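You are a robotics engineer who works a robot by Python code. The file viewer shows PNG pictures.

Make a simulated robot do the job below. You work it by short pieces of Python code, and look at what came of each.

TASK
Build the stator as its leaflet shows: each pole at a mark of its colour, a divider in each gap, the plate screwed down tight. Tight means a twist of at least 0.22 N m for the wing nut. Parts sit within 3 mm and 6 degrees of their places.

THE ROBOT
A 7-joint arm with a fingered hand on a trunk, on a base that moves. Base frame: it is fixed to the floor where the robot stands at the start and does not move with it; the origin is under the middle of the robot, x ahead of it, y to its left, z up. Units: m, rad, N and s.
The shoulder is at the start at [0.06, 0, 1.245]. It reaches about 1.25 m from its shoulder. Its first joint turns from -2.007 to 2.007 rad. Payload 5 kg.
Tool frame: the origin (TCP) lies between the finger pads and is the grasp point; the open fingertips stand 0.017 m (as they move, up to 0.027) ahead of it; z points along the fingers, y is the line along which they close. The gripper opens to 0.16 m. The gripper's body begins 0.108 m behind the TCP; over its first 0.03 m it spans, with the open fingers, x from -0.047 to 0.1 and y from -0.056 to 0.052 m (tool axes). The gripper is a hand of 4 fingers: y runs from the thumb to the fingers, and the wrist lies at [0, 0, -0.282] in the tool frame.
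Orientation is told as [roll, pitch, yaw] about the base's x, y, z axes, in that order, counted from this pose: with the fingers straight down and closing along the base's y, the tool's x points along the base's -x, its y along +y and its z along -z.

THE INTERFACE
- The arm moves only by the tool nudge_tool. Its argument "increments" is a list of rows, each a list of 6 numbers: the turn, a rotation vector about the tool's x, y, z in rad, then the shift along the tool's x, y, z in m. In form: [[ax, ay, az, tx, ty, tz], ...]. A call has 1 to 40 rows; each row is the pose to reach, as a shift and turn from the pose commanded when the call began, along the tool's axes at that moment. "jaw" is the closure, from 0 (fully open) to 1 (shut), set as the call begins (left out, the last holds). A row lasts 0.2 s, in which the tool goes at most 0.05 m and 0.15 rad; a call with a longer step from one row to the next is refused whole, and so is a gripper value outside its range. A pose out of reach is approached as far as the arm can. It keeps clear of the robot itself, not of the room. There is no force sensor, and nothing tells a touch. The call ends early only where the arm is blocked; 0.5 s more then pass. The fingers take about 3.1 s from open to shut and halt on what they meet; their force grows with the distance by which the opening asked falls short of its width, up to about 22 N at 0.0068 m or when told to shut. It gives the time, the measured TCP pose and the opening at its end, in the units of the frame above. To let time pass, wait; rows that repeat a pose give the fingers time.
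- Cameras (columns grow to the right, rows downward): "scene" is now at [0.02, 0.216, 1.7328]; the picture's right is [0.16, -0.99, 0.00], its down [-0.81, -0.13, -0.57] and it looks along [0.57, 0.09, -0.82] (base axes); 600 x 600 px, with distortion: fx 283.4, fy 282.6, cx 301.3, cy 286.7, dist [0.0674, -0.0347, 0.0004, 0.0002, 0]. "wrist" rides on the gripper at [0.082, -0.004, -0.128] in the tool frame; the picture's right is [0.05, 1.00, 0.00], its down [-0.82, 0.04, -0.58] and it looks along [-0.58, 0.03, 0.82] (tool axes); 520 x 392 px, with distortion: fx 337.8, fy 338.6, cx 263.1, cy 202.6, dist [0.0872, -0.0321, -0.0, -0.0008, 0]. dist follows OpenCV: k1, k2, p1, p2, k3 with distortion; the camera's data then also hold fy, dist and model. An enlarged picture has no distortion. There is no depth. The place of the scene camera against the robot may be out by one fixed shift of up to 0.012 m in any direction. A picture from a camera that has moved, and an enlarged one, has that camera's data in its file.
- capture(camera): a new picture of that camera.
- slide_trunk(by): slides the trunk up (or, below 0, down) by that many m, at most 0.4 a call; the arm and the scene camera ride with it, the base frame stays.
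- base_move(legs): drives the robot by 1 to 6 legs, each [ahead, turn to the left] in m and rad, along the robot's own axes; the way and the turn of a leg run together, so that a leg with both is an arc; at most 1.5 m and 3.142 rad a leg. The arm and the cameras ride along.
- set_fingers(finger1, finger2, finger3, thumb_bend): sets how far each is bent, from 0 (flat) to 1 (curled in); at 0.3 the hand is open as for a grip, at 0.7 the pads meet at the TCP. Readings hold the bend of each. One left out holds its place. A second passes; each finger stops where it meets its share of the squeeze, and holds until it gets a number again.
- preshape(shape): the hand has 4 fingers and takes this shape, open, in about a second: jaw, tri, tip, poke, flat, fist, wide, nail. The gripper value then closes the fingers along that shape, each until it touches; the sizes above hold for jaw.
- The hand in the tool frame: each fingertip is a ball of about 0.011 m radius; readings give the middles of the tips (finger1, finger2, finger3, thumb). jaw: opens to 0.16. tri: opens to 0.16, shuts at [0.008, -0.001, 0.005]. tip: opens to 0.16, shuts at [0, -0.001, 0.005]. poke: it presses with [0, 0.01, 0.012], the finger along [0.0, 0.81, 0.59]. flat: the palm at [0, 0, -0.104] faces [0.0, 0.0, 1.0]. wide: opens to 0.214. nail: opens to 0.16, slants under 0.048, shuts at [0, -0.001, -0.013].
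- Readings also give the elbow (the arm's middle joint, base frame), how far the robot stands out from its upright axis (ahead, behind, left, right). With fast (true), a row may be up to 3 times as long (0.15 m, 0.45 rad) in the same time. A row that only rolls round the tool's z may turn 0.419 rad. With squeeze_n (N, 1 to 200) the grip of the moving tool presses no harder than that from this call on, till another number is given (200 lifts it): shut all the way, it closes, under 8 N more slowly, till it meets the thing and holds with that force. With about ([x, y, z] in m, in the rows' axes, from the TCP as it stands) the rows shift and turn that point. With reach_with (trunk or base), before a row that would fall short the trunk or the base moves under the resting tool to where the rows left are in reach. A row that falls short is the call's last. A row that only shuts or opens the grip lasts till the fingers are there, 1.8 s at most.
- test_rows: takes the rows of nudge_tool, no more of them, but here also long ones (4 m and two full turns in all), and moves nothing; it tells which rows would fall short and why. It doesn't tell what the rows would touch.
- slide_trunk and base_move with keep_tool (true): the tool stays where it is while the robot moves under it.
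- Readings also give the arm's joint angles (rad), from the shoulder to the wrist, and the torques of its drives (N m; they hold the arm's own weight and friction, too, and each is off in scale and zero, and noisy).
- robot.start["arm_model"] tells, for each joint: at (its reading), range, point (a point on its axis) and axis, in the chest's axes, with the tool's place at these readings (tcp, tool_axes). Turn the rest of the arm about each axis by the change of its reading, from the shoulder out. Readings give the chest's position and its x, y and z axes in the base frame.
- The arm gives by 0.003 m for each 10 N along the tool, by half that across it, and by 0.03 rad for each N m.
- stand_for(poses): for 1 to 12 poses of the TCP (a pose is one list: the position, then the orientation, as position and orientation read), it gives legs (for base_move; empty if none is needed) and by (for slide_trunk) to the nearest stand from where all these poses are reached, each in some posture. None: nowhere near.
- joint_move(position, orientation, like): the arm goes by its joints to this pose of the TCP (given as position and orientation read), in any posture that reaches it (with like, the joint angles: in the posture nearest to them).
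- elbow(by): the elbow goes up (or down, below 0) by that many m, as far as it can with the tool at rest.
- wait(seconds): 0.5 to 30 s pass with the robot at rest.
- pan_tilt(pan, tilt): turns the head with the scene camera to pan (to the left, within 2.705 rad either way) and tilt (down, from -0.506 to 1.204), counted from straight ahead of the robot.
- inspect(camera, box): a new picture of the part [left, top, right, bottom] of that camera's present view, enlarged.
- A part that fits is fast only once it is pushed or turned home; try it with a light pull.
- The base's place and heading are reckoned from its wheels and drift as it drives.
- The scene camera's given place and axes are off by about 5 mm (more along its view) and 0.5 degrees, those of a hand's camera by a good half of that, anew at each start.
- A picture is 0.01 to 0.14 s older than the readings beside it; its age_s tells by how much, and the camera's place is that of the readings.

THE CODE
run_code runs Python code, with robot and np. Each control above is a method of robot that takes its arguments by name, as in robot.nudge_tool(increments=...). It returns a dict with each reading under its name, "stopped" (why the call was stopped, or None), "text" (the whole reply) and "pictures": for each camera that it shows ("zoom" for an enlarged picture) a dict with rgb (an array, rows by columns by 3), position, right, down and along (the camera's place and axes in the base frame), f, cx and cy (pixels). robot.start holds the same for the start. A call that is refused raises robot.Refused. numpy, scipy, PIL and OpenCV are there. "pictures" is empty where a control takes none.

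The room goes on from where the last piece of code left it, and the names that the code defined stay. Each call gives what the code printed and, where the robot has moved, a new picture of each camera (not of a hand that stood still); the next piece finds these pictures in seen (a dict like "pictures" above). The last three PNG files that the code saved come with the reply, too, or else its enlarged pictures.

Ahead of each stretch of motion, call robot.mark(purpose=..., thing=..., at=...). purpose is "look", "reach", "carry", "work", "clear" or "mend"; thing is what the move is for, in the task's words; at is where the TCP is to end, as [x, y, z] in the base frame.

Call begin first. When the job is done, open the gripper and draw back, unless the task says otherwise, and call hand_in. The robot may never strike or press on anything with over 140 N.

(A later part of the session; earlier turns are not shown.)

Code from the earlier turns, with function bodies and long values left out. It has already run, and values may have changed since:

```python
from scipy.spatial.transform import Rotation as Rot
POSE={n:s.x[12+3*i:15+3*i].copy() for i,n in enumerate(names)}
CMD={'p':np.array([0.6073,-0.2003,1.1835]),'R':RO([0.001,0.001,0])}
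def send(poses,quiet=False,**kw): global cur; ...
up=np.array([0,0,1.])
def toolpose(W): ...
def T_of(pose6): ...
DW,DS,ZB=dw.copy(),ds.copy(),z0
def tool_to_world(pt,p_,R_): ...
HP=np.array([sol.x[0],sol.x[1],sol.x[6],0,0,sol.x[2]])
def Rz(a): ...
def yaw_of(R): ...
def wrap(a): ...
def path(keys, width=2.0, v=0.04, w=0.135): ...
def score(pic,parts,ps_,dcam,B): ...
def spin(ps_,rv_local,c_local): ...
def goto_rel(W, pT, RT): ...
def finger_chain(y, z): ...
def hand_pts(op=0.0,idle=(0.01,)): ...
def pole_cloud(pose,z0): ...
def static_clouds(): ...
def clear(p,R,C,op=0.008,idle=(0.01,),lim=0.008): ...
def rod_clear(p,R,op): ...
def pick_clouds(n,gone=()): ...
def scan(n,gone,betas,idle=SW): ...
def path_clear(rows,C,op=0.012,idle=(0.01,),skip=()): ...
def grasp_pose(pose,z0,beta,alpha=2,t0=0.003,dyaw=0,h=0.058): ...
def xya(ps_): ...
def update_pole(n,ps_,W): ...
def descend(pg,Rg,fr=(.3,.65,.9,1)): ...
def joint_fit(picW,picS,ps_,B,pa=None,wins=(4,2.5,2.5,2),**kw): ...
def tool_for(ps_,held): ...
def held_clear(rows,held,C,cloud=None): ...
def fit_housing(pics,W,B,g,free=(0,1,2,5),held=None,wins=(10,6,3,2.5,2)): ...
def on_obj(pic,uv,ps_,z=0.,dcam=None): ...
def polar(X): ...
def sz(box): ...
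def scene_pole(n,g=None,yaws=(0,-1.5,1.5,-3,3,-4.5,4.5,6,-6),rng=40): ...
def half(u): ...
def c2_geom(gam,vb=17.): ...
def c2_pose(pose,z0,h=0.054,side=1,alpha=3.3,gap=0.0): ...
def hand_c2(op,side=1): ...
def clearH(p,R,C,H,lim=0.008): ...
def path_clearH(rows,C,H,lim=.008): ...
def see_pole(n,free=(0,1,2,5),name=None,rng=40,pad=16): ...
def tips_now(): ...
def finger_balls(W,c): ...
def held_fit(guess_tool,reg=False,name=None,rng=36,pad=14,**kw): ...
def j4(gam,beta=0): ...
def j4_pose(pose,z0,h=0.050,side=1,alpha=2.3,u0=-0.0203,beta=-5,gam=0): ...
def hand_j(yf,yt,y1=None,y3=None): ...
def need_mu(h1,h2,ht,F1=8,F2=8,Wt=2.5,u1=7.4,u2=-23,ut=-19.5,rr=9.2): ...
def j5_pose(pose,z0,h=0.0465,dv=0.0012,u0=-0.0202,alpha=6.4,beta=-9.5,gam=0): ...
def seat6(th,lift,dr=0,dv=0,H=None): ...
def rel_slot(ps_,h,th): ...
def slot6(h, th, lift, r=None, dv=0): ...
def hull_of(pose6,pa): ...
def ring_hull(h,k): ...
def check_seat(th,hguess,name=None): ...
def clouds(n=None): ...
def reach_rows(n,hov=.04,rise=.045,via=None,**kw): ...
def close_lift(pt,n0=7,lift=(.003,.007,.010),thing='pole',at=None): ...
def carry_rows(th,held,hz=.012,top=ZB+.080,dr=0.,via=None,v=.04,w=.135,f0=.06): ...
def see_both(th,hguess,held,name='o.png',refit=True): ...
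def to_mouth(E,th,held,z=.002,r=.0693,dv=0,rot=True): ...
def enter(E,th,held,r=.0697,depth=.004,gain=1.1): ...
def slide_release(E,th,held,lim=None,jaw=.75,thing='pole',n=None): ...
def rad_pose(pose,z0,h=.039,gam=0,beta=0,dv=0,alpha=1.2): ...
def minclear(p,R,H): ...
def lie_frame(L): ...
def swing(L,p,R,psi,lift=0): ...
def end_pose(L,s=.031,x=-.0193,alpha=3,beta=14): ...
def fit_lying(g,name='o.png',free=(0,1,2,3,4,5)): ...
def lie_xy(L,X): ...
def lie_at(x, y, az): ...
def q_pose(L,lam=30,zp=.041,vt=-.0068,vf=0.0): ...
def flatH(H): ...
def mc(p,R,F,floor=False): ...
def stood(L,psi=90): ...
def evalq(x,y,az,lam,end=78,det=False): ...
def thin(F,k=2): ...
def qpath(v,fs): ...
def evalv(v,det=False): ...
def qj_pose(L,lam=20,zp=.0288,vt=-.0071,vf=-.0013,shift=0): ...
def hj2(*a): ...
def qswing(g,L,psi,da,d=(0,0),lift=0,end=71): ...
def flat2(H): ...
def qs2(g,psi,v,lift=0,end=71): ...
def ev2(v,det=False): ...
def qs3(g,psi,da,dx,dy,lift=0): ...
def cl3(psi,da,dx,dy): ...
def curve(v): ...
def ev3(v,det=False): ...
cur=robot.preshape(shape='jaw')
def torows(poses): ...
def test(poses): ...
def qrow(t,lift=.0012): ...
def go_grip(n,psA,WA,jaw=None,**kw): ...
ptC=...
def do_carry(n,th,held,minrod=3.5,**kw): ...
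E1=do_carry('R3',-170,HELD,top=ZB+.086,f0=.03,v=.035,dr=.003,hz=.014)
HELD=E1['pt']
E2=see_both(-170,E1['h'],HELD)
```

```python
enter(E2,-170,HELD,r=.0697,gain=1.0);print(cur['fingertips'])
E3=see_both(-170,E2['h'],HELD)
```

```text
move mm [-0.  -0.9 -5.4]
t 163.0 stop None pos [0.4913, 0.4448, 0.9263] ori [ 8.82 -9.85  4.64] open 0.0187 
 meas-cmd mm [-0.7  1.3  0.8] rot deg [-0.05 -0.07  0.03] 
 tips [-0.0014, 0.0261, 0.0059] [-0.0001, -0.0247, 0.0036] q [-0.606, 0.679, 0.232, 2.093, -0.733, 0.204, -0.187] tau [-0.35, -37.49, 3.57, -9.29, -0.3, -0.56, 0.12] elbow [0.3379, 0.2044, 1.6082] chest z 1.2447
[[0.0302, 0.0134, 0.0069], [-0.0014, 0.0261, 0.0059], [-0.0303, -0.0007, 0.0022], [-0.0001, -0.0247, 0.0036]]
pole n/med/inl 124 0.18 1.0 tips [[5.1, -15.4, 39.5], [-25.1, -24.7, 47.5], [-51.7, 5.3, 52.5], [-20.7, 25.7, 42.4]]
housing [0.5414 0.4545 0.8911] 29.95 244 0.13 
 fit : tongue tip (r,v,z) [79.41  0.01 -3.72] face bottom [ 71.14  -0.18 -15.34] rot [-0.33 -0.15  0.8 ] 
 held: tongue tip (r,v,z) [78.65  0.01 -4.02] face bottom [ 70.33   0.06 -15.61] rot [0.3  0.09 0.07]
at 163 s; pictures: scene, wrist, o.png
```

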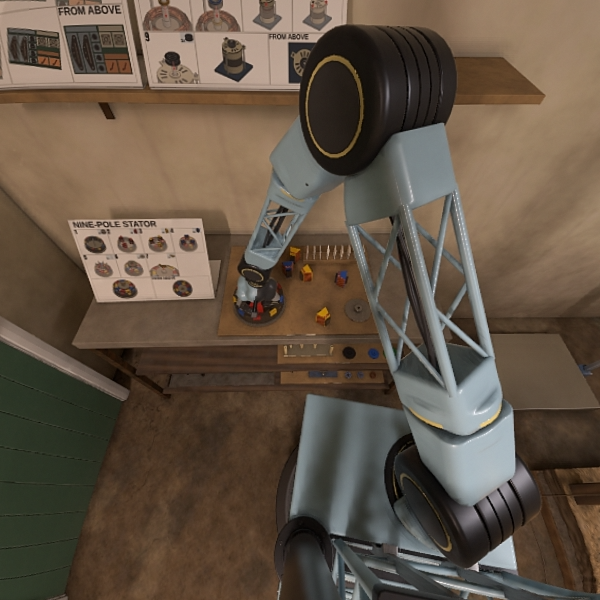

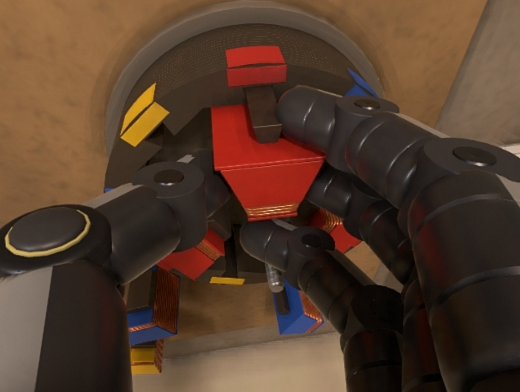

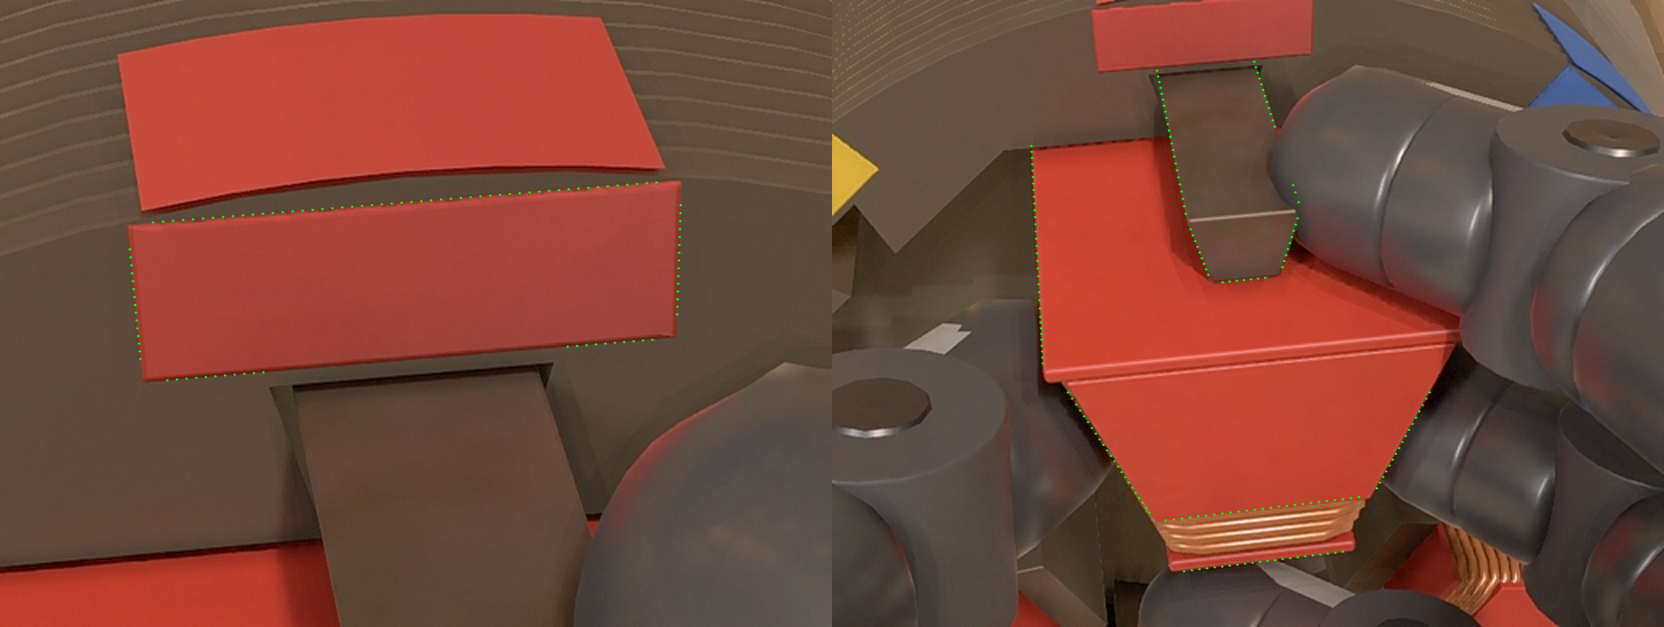

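```python
hS,_,_=slide_release(E3,-170,HELD,thing='red pole',n='R3',lim=-28.6)
```

```text
down 13.0 to -28.6
[0.4919, 0.4434, 0.9134] [[0.0302, 0.0134, 0.0069], [-0.0014, 0.0261, 0.0059], [-0.0303, -0.0007, 0.0022], [-0.0001, -0.0247, 0.0036]] None
seat: face bottom (r,v,z) [ 69.41   0.05 -47.89] tongue top [77.7  -0.31 -0.19] rot [ 0.    0.   -2.52] 81 0.08 | housing [0.5402 0.4537 0.8919] 30.02
at 166 s; pictures: scene, wrist, w.png, o.png
```

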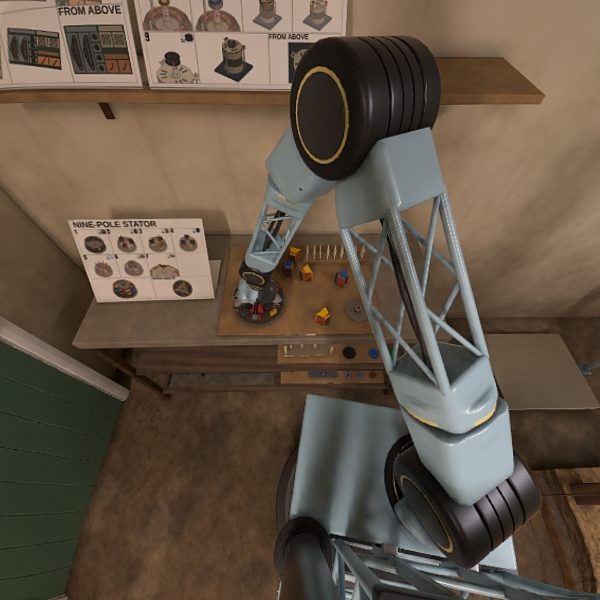

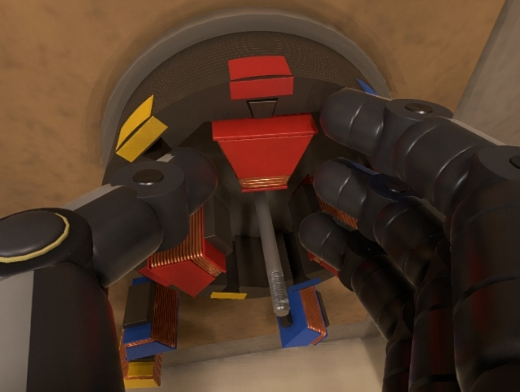

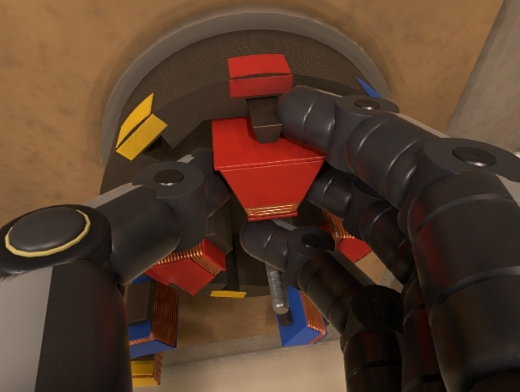

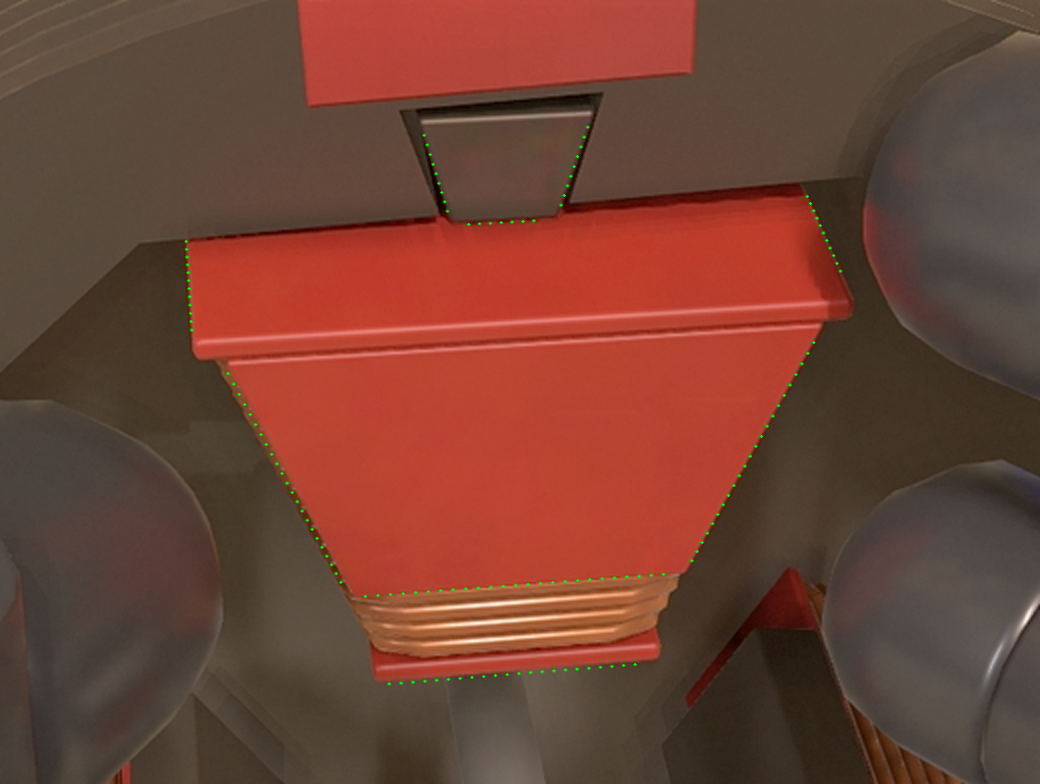

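```python
J5=dict(h=.0465,u0=-.0195)
for al in(6.4,10,14,18):
  for gam in(0,5,10):
    pg,Rg=j5_pose(POSE['Y2'],ZB,alpha=al,gam=gam);C=clouds('Y2');print(al,gam,[{k:v[0] for k,v in path_clearH([(pg+up*d,Rg) for d in(0,.01,.02,.04)],C,hj2(a,-a-1),.008).items()} for a in(33,30)])
rows,pgr=reach_rows('Y3',rise=.05,**J5)
print(len(rows),path_clearH(rows,clouds(),hj2(35,-37),.010),test(rows+[j5_pose(POSE['Y3'],ZB)]))
```

```text
6.4 0 [{'f2/div': -2.7, 'f1/div': -10.3}, {'f2/div': -1.4, 'f1/div': -10.2}]
6.4 5 [{'f2/div': -4.9, 'f1/div': -10.0}, {'f2/div': -2.8, 'f1/div': -9.9}]
6.4 10 [{'f2/div': -5.5, 'f1/div': -10.2}, {'f2/div': -3.4, 'f1/div': -8.4}]
10 0 [{'f2/div': -1.1, 'f1/div': -10.6}, {'f2/div': 0.7, 'f1/div': -9.8}]
10 5 [{'f2/div': -2.9, 'f1/div': -10.4}, {'f2/div': -0.6, 'f1/div': -9.0}]
10 10 [{'f2/div': -3.5, 'f1/div': -8.7}, {'f2/div': -1.2, 'f1/div': -7.4}]
14 0 [{'f2/div': 1.4, 'f1/div': -10.7, 'wrist/wall': 27.3}, {'f2/div': 3.1, 'f1/div': -9.0, 'wrist/wall': 27.3}]
14 5 [{'f2/div': 0.2, 'f1/div': -9.7}, {'f2/div': 2.1, 'f1/div': -7.4}]
14 10 [{'f2/div': -0.3, 'f1/div': -7.9}, {'f2/div': 1.6, 'f1/div': -5.5}]
18 0 [{'f2/div': 4.2, 'f1/div': -8.6, 'wrist/wall': 20.5}, {'f2/div': 6.0, 'f1/div': -6.6, 'wrist/wall': 20.5}]
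18 5 [{'f2/div': 3.2, 'f1/div': -7.0, 'wrist/wall': 26.4}, {'f2/div': 5.2, 'f1/div': -5.3, 'wrist/wall': 26.4}]
18 10 [{'f2/div': 2.7, 'f1/div': -5.1}, {'f2/div': 4.7, 'f1/div': -3.1}]
20 {'thumb/hous': (8.0, 0), 'f1/R3': (6.6, 0), 'f3/rod': (-2.2, 6)} every row is in reach
at 166 s; pictures: scene, wrist
```

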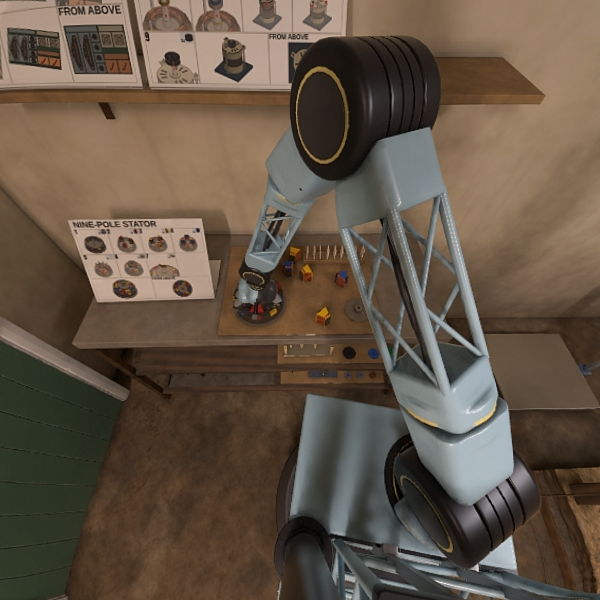

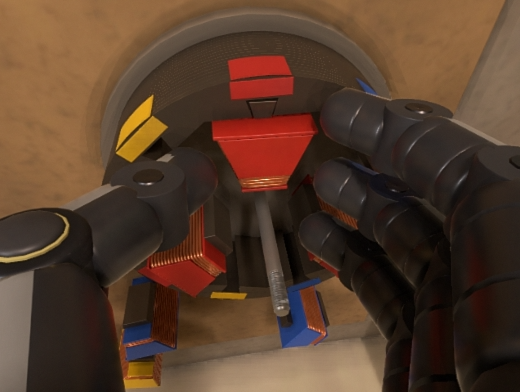

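```python
def reach_rows(n,hov=.038,ztop=.982,**kw):
    pg,Rg=j5_pose(POSE[n],ZB,**kw);ph=pg+up*hov;p0_=CMD['p'].copy();R0_=CMD['R'].copy()
    mid=np.r_[p0_[:2]+(ph-p0_)[:2]*.55,ztop];y0=yaw_of(R0_);dy=wrap(yaw_of(Rg)-y0)
    keys=[(np.r_[p0_[:2],ztop-.008],R0_,.03),(mid,Rz(dy*.55-dy)@Rg,.04),(ph+up*.012,Rg,.04),(ph,Rg,.015)]
    return path(keys,width=2.0,w=.14),pg
def do_pick(n,thing,th,rows=None,pgr=None,jaw=.70,**kw):
    if rows is None: rows,pgr=reach_rows(n,**kw)
    c=path_clearH(rows,clouds(),hj2(35,-37),.010);r=test(rows);print(len(rows),c,r)
    if not r.startswith('every') or any(v[0]<(3 if v[1]<2 else 7) for v in c.values()): return None
    robot.mark(purpose='reach',thing=thing,at=[float(v) for v in pgr]);send(rows,jaw=jaw)
    psA,WA,BA,picA=see_pole(n,name='o.png')
    if np.linalg.norm(psA[:2]-POSE[n][:2])>.009: print('far off');return None
    ptA,ok=go_grip(n,psA,WA,**kw)
    if not ok: print('tips off');return None
    return close_lift(ptA,n0=6,thing=thing,at=tool_for(seat6(th,.02),E1['pt'])[0])
G_=do_pick('Y3','yellow pole',-130,**J5)
```

```text
20 {'thumb/hous': (8.0, 0), 'f1/R3': (6.6, 0)} every row is in reach
t 170.1 stop None pos [0.6845, 0.3069, 0.9223] ori [  6.59  -9.51 122.67] open 0.0478 
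 meas-cmd mm [-0.5 -1.8 -0.6] rot deg [ 0.01  0.12 -0.17] 
 tips [0.0004, 0.034, 0.0061] [-0.0007, -0.0372, 0.0041] q [0.243, 1.218, 1.058, 1.585, -0.951, 1.101, -2.676] tau [-0.18, -41.59, 15.2, -6.05, 0.29, -0.01, 0.18] elbow [0.5312, -0.0759, 1.3982] chest z 1.2473
Y3 [0.6962 0.2918 0.8334] [  0.     0.   -56.22] 145 0.1 0.6 
 tips [[8.6, -36.1, 81.3], [-20.9, -35.2, 86.2], [-50.6, -35.4, 90.7], [-20.7, 35.8, 80.1]]
t 171.2 stop None pos [0.6853, 0.3083, 0.8855] ori [  6.59  -9.51 122.67] open 0.0478 
 meas-cmd mm [-1.7 -0.2 -0.7] rot deg [ 0.08  0.26 -0.14] 
 tips [0.0004, 0.034, 0.0061] [-0.0007, -0.0372, 0.0041] q [0.223, 1.258, 1.021, 1.569, -0.976, 1.065, -2.676] tau [0.72, -42.0, 14.91, -5.36, 0.18, 0.04, 0.27] elbow [0.5399, -0.0674, 1.3774] chest z 1.2473
Y3 [0.6972 0.2911 0.8336] [  0.     0.   -56.13] 173 0.24 0.61 
 tips [[9.0, -34.9, 45.4], [-20.6, -33.9, 50.4], [-50.3, -34.0, 54.9], [-20.1, 37.1, 44.3]]
closed [[9.0, -14.6, 43.1], [-20.5, -26.5, 49.7], [-49.4, -0.0, 55.5], [-19.9, 24.1, 47.1]]
173.8 [[0.0307, 0.0149, 0.0066], [-0.0001, 0.0278, 0.0065], [-0.0298, 0.0007, 0.0023], [0.0001, -0.0245, 0.003]]
174.9 [[0.0307, 0.0149, 0.0066], [-0.0004, 0.0285, 0.0071], [-0.03, -0.0001, 0.0019], [0.0001, -0.0245, 0.003]]
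pole [0.6988 0.2937 0.8453] [  2.7    1.54 -50.91] 126 0.18 0.66 tips [[6.5, -15.9, 43.5], [-24.4, -25.9, 49.0], [-50.4, 6.4, 53.6], [-18.7, 26.8, 44.9]]
at 175 s; pictures: scene, wrist, o.png, o2.png
```

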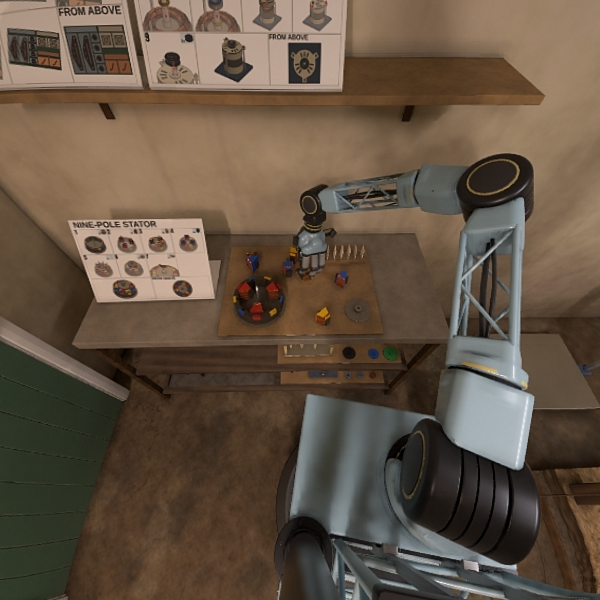

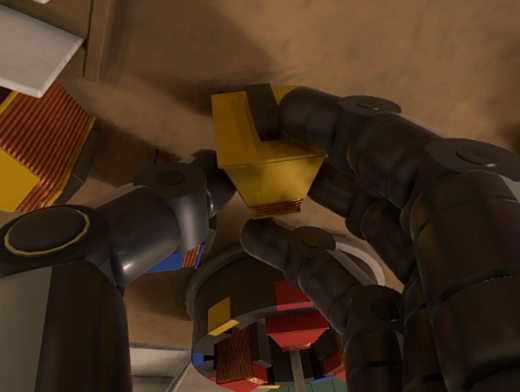

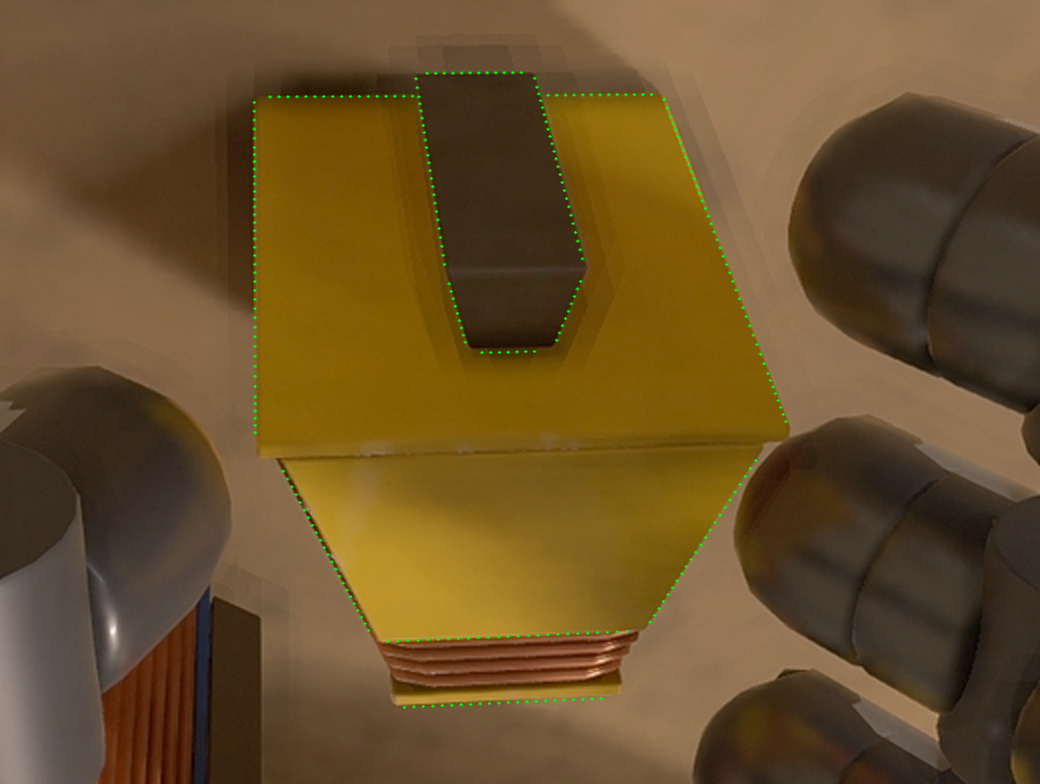

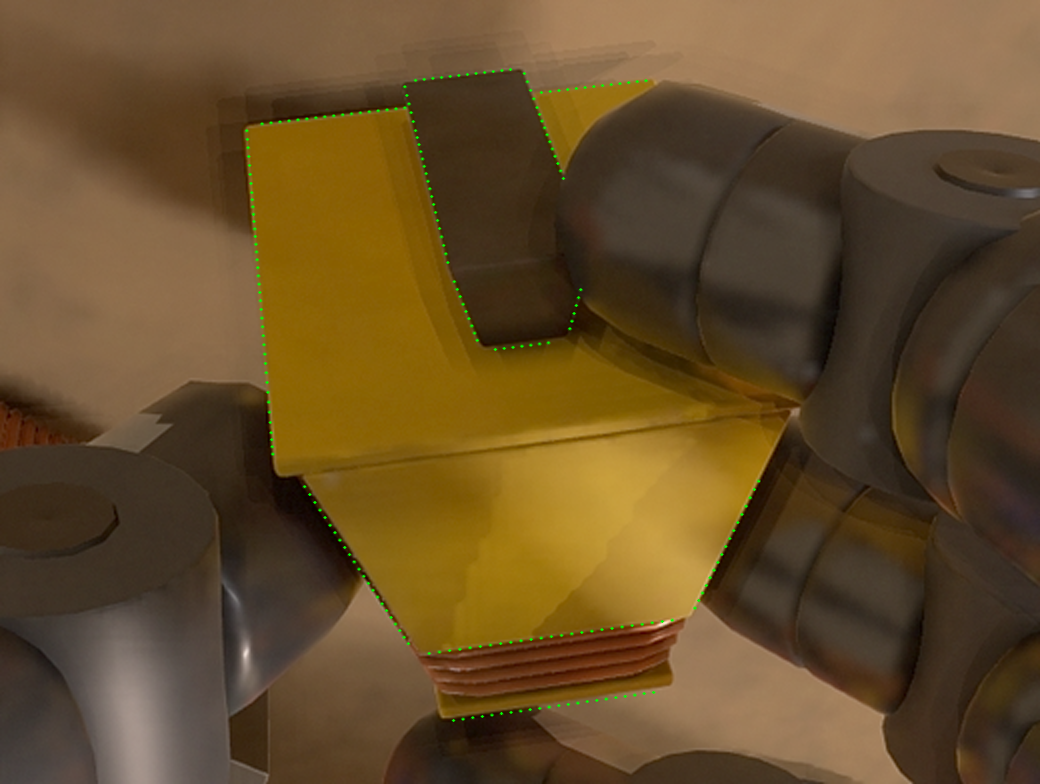

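```python
HELD=G_[0];HP[:2]=[.5412,.4563];HC=HP[:2].copy()
E1=do_carry('Y3',-130,HELD,top=ZB+.088,f0=.03,v=.035,dr=.002,hz=.019)
```

```text
17 {'R3': (8.8, 16)} {'f3/rod': (8.6, 16)} every row is in reach
t 178.8 stop None pos [0.5112, 0.4151, 0.9619] ori [ 9.   -7.33 43.26] open 0.0198 
 meas-cmd mm [-0.  -0.4 -0.2] rot deg [-0.1   0.18 -0.19] 
 tips [-0.0001, 0.0264, 0.0065] [0.0001, -0.0245, 0.003] q [-0.066, 0.784, 0.759, 2.033, -0.77, 0.49, -1.019] tau [-0.59, -34.9, 10.29, -8.92, -0.07, -0.5, 0.12] elbow [0.4315, 0.0555, 1.5779] chest z 1.2427
[[0.0292, 0.0133, 0.0063], [-0.0001, 0.0264, 0.0065], [-0.03, -0.0001, 0.0019], [0.0001, -0.0245, 0.003]]
pole n/med/inl 129 0.08 1.0 tips [[6.5, -14.9, 43.6], [-24.4, -24.2, 49.1], [-50.6, 6.0, 53.8], [-18.7, 26.3, 45.5]]
housing [0.5404 0.4544 0.8923] 29.99 246 0.14 
 fit : tongue tip (r,v,z) [77.26 -0.34 29.67] face bottom [68.95 -0.6  18.08] rot [-0.99  0.06  0.43] 
 held: tongue tip (r,v,z) [77.24 -0.44 30.  ] face bottom [68.98 -0.49 18.37] rot [-0.14 -0.19  0.14]
at 179 s; pictures: scene, wrist, o.png
```

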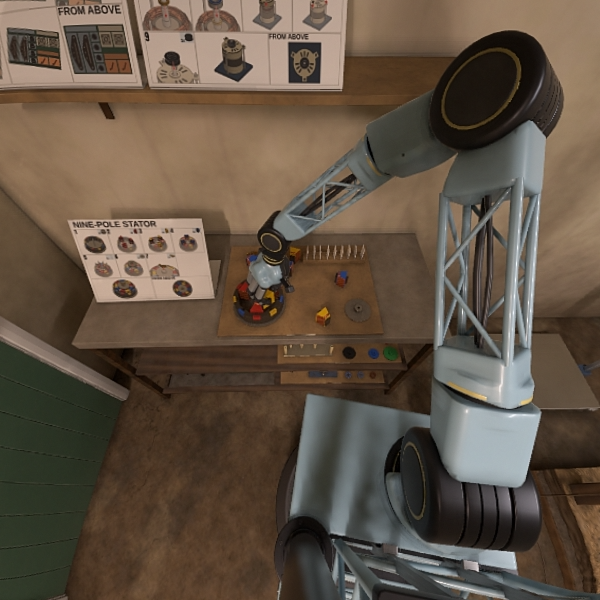

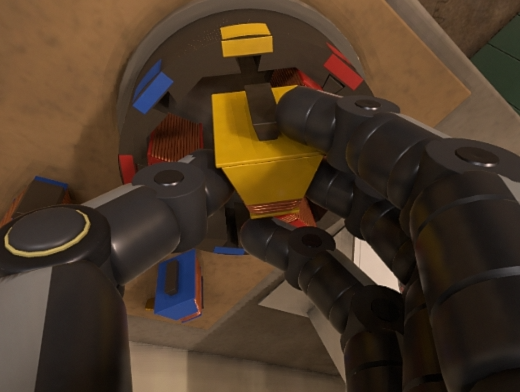

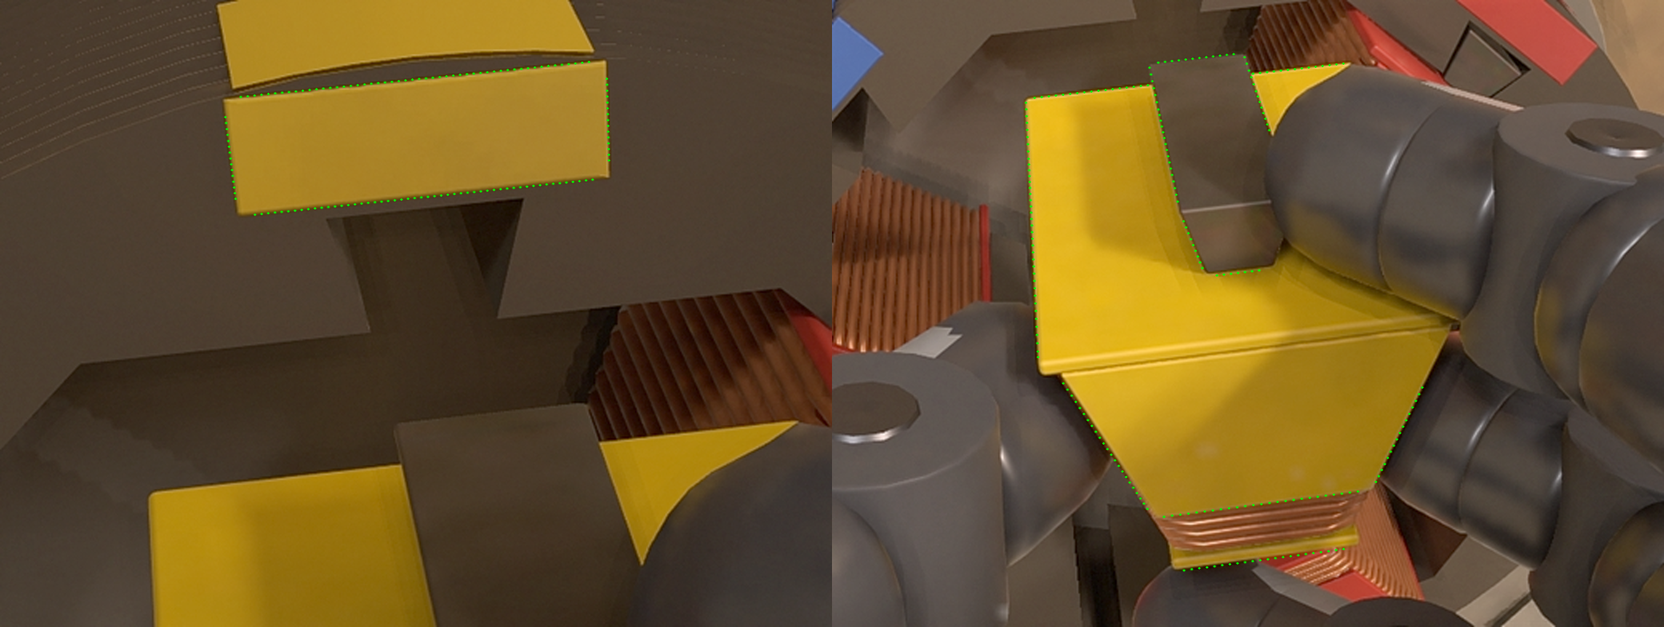

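```python
def to_mouth(E,th,held,z=.002,r=.0695,dv=0,rot=True,dyaw=0):
    a6=spin(slot6(E['h'],th,.048-.0116+z,r=r,dv=dv),np.radians([0,0,dyaw]),(.004,0,0))
    pT,RT=tool_for(a6,held);pg,Rg=goto_rel(E['W'],pT,RT)
    if not rot or np.linalg.norm(Rot.from_matrix(Rg@CMD['R'].T).as_rotvec())<np.radians(.8):
        tip=np.array([.005,0,.0116]);a=T_of(a6);b=T_of(tool_to_world(held,*toolpose(E['W'])))
        pg=CMD['p']+(a[0]@tip+a[1])-(b[0]@tip+b[1]);Rg=CMD['R'].copy()
    print('move mm',np.round((pg-CMD['p'])*1000,1),np.round(np.degrees(Rot.from_matrix(Rg@CMD['R'].T).as_rotvec()),1));return pg,Rg
HELD=E1['pt']
send(descend(*to_mouth(E1,-130,HELD,dyaw=-1.5)))
E2=see_both(-130,E1['h'],HELD)
```

```text
move mm [  0.   -0.8 -27.7] [-0.7 -0.7 -1.9]
t 180.1 stop None pos [0.5106, 0.4154, 0.9358] ori [ 8.19 -7.73 41.71] open 0.0197 
 meas-cmd mm [-0.6  0.7  1.4] rot deg [0.28 0.06 0.08] 
 tips [-0.0001, 0.0264, 0.0065] [0.0001, -0.0245, 0.003] q [-0.134, 0.794, 0.675, 2.04, -0.815, 0.428, -0.942] tau [-0.26, -35.75, 10.49, -8.19, -0.03, -0.46, -0.06] elbow [0.4319, 0.078, 1.5708] chest z 1.2427
pole n/med/inl 94 0.13 1.0 tips [[6.1, -14.9, 43.6], [-24.8, -24.2, 48.7], [-51.0, 6.0, 53.1], [-19.1, 26.3, 45.1]]
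housing [0.5414 0.4538 0.8919] 29.93 200 0.2 
 fit : tongue tip (r,v,z) [78.2  -1.32  3.28] face bottom [69.71 -1.18 -8.18] rot [-0.15  0.97 -1.18] 
 held: tongue tip (r,v,z) [78.22 -1.36  3.22] face bottom [69.85 -1.22 -8.33] rot [-0.16  0.32 -1.22]
at 180 s; pictures: scene, wrist, o.png
```

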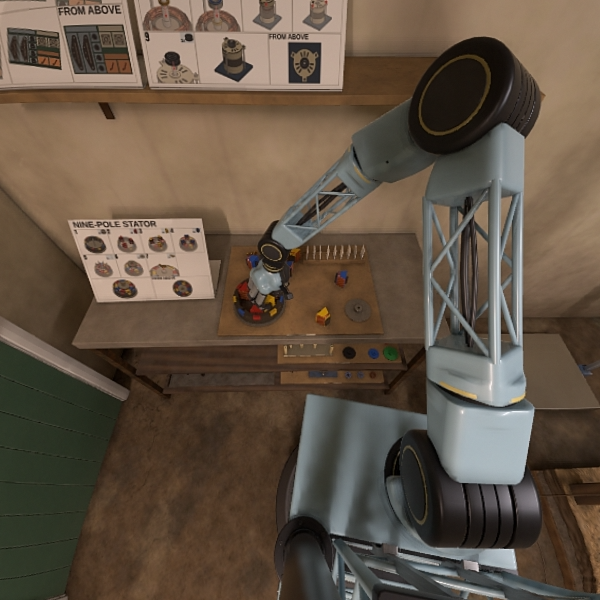

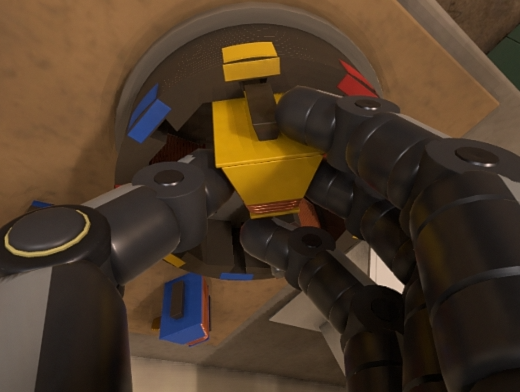

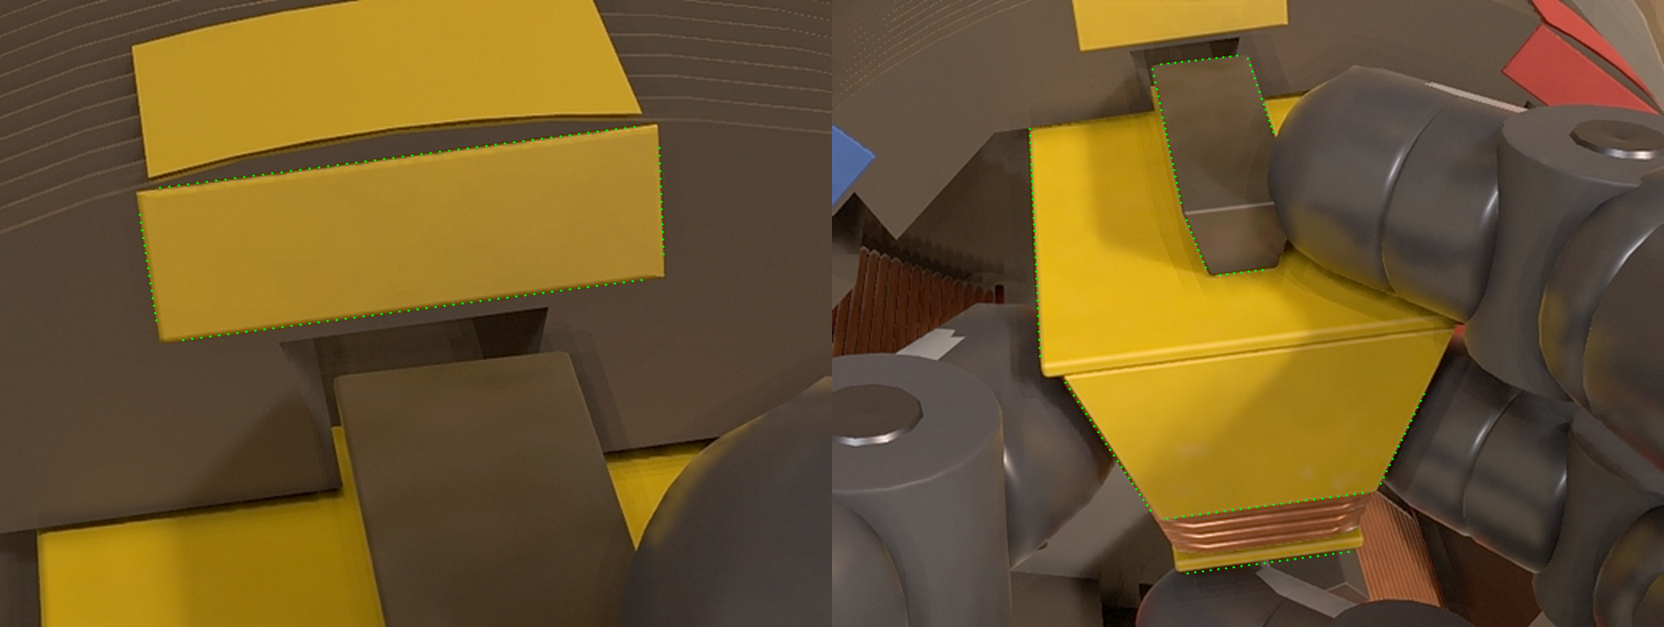

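```python
enter(E2,-130,HELD,r=.0697,gain=1.05,depth=.003);print(cur['fingertips'])
E3=see_both(-130,E2['h'],HELD)
```

```text
move mm [ 1.1 -0.7 -6.2] [0. 0. 0.]
t 181.0 stop None pos [0.5113, 0.4144, 0.9282] ori [ 8.19 -7.62 41.83] open 0.0198 
 meas-cmd mm [-1.1  0.4  0. ] rot deg [0.21 0.14 0.2 ] 
 tips [-0.0001, 0.0264, 0.0065] [0.0001, -0.0245, 0.003] q [-0.141, 0.803, 0.663, 2.039, -0.822, 0.417, -0.937] tau [-0.02, -36.33, 9.55, -7.77, -0.18, -0.51, 0.2] elbow [0.4351, 0.0807, 1.5682] chest z 1.2427
[[0.0292, 0.0133, 0.0063], [-0.0001, 0.0264, 0.0065], [-0.03, -0.0001, 0.0019], [0.0001, -0.0245, 0.003]]
pole n/med/inl 103 0.13 1.0 tips [[6.3, -15.0, 43.4], [-24.5, -24.1, 49.3], [-50.5, 6.2, 54.4], [-18.7, 26.4, 45.7]]
housing [0.5419 0.4546 0.8911] 29.91 227 0.19 
 fit : tongue tip (r,v,z) [78.68 -0.22 -3.22] face bottom [ 70.48  -0.12 -14.89] rot [-0.19 -0.49 -0.95] 
 held: tongue tip (r,v,z) [78.16 -0.23 -3.41] face bottom [ 69.81  -0.06 -14.97] rot [-0.08  0.27 -1.26]
at 181 s; pictures: scene, wrist, o.png
```

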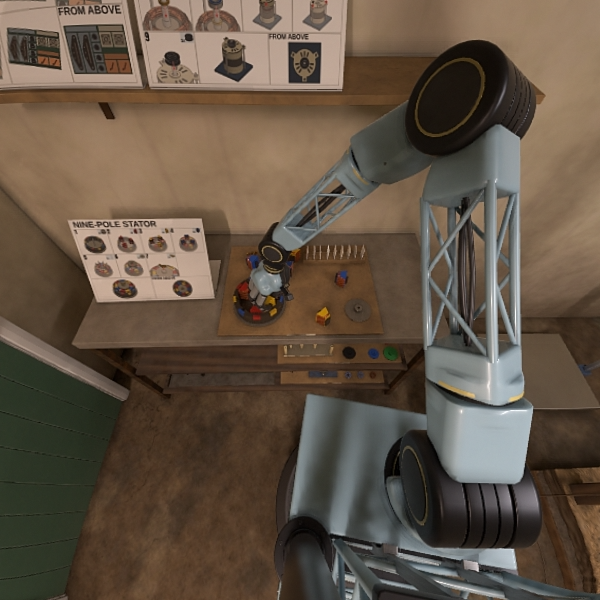

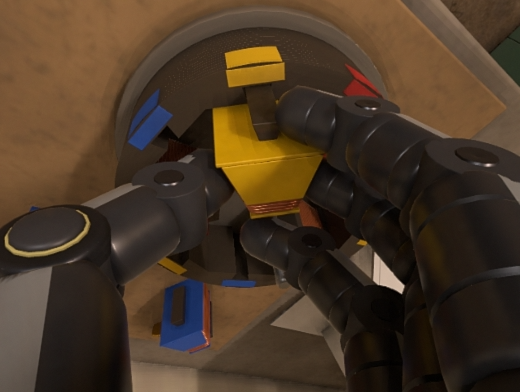

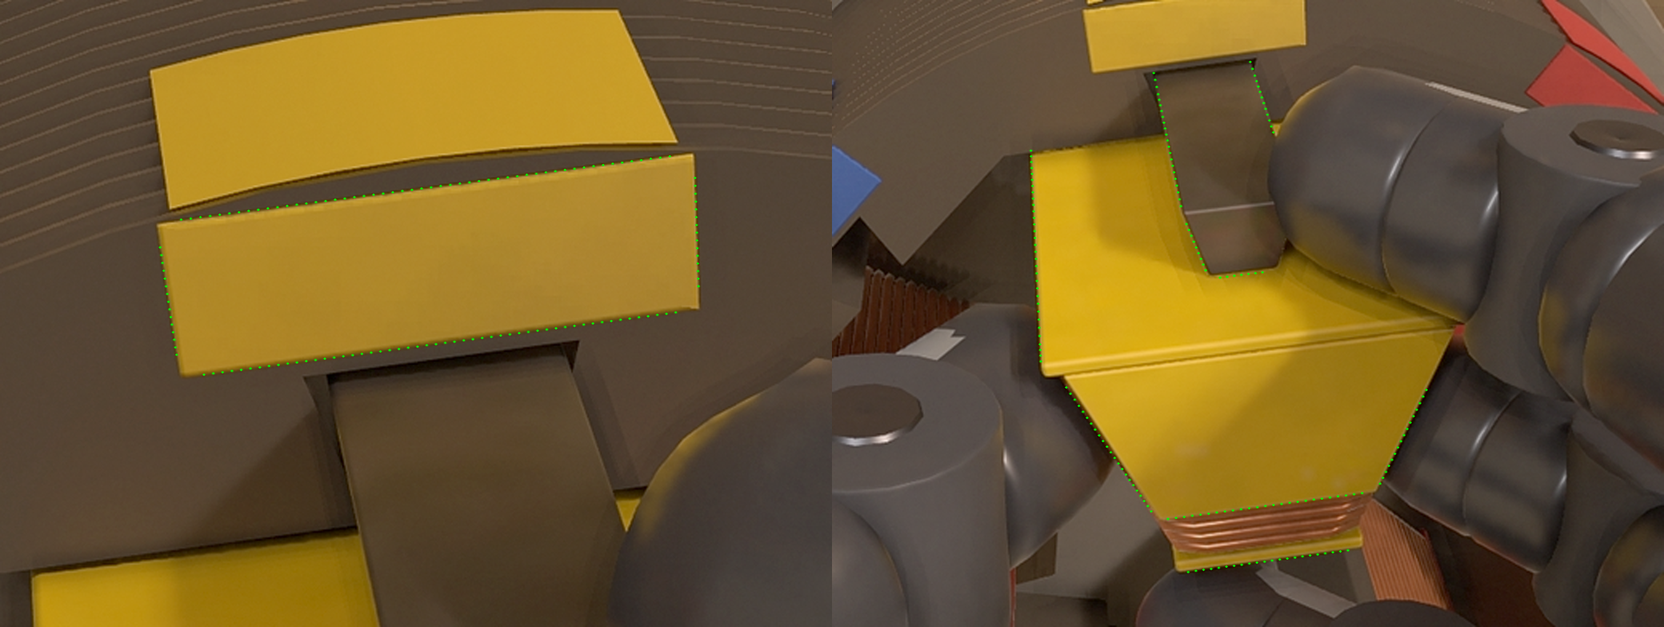

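```python
hS,_,_=slide_release(E3,-130,HELD,thing='yellow pole',n='Y3',lim=-25.2,jaw=.76)
```

```text
down 10.2 to -25.2
[0.5113, 0.4149, 0.9193] [[0.0292, 0.0133, 0.0063], [-0.0001, 0.0264, 0.0065], [-0.03, -0.0001, 0.0019], [-0.0001, -0.0248, 0.0033]] None
seat: face bottom (r,v,z) [ 70.13  -0.37 -47.66] tongue top [78.43 -0.56  0.04] rot [ 0.    0.   -1.35] 66 0.09 | housing [0.5416 0.4537 0.8932] 29.91
at 184 s; pictures: scene, wrist, w.png, o.png
```

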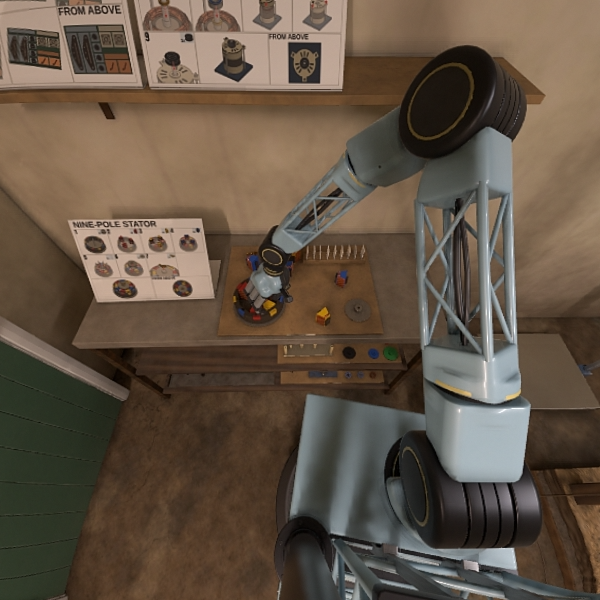

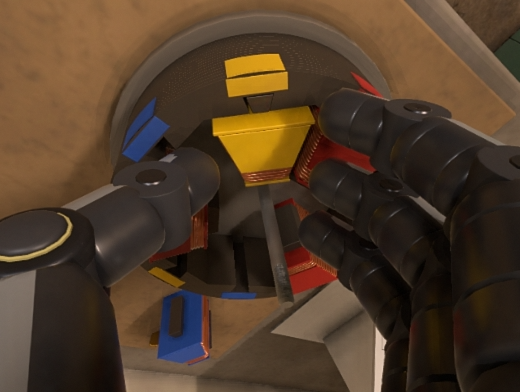

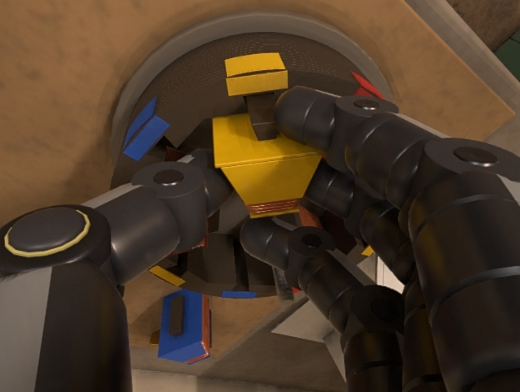

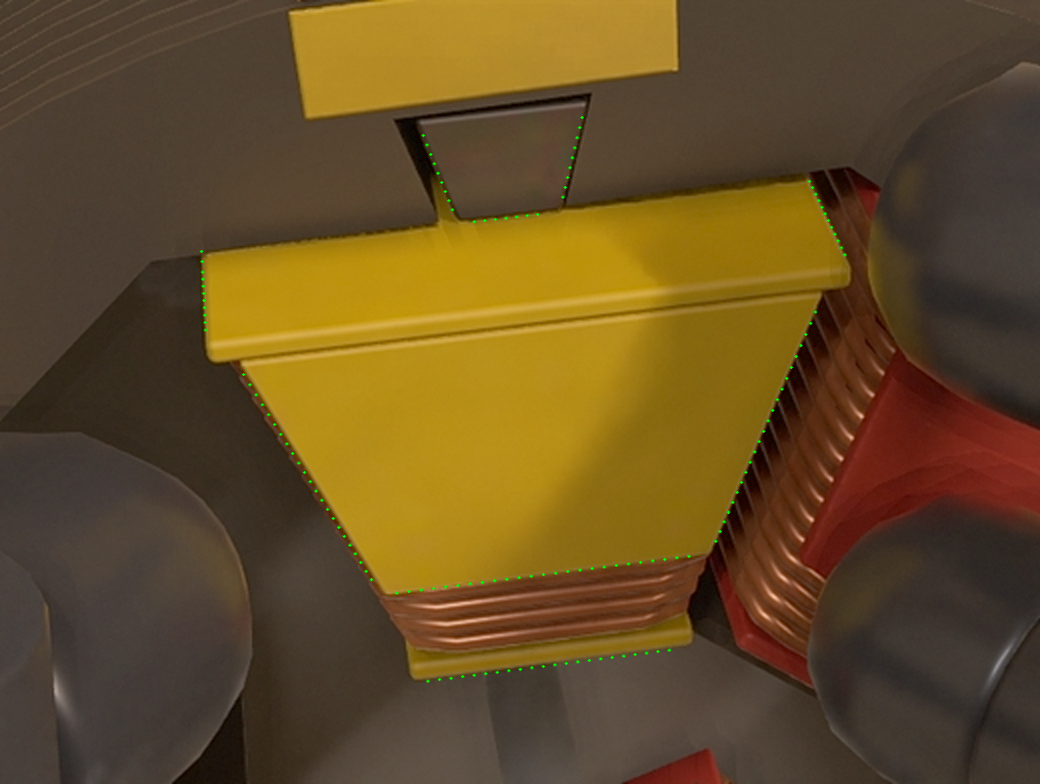

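```python
POSE['Y1']=xya(scene_pole('Y1'))
print(np.degrees(wrap(yaw_of(j5_pose(POSE['Y1'],ZB)[1])-yaw_of(CMD['R']))))
G_=do_pick('Y1','yellow pole',110,**J5)
```

```text
Y1 [0.515 0.228] [ 0.    0.   51.65] 139 0.18 0.68 moved [-0.6  0.5]
-171.0717883012354
26 {'f2/R3': (9.7, 0), 'f1/R3': (8.6, 0)} every row is in reach
t 189.3 stop None pos [0.5016, 0.2133, 0.9223] ori [   6.47   -9.45 -129.55] open 0.0487 
 meas-cmd mm [-1.2 -0.5 -0.6] rot deg [-0.    0.02 -0.13] 
 tips [-0.0009, 0.036, 0.0062] [0.0001, -0.0365, 0.004] q [-0.763, 0.653, -0.26, 2.176, -0.003, 0.449, 1.23] tau [0.58, -32.58, -2.45, -6.09, -0.27, 0.24, 0.1] elbow [0.3121, 0.2229, 1.6169] chest z 1.244
Y1 [0.5164 0.2299 0.8324] [ 0.    0.   51.16] 152 0.19 0.74 
 tips [[6.3, -34.6, 81.6], [-23.3, -36.1, 86.9], [-52.8, -33.7, 91.9], [-23.3, 36.1, 81.0]]
t 190.5 stop None pos [0.5056, 0.2166, 0.8861] ori [   6.3    -9.57 -129.6 ] open 0.0487 
 meas-cmd mm [ 0.7 -0.5  0.6] rot deg [0.13 0.19 0.13] 
 tips [-0.0009, 0.036, 0.0062] [0.0001, -0.0365, 0.004] q [-0.752, 0.728, -0.244, 2.155, 0.012, 0.394, 1.229] tau [0.74, -33.95, -2.16, -5.47, -0.3, 0.27, 0.12] elbow [0.3307, 0.2433, 1.5922] chest z 1.244
Y1 [0.5166 0.2305 0.8333] [ 0.    0.   51.12] 149 0.1 0.69 
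 tips [[10.1, -34.7, 43.9], [-19.5, -36.3, 49.3], [-49.0, -33.9, 54.4], [-19.7, 36.0, 43.4]]
closed [[10.0, -14.7, 42.0], [-19.5, -26.9, 48.5], [-48.7, -0.8, 54.2], [-19.4, 23.7, 46.0]]
193.0 [[0.0299, 0.0137, 0.006], [-0.0002, 0.0271, 0.0061], [-0.0298, -0.0001, 0.002], [-0.0001, -0.0246, 0.0034]]
194.2 [[0.0299, 0.0137, 0.006], [0.0, 0.027, 0.0073], [-0.0301, -0.0016, 0.0031], [-0.0001, -0.0246, 0.0034]]
pole [0.5141 0.232  0.8439] [ 2.87  0.87 56.37] 143 0.31 0.64 tips [[7.6, -15.2, 42.9], [-23.3, -25.2, 47.9], [-49.7, 6.8, 51.9], [-18.3, 26.1, 43.7]]
at 194 s; pictures: scene, wrist, o.png, o2.png
```

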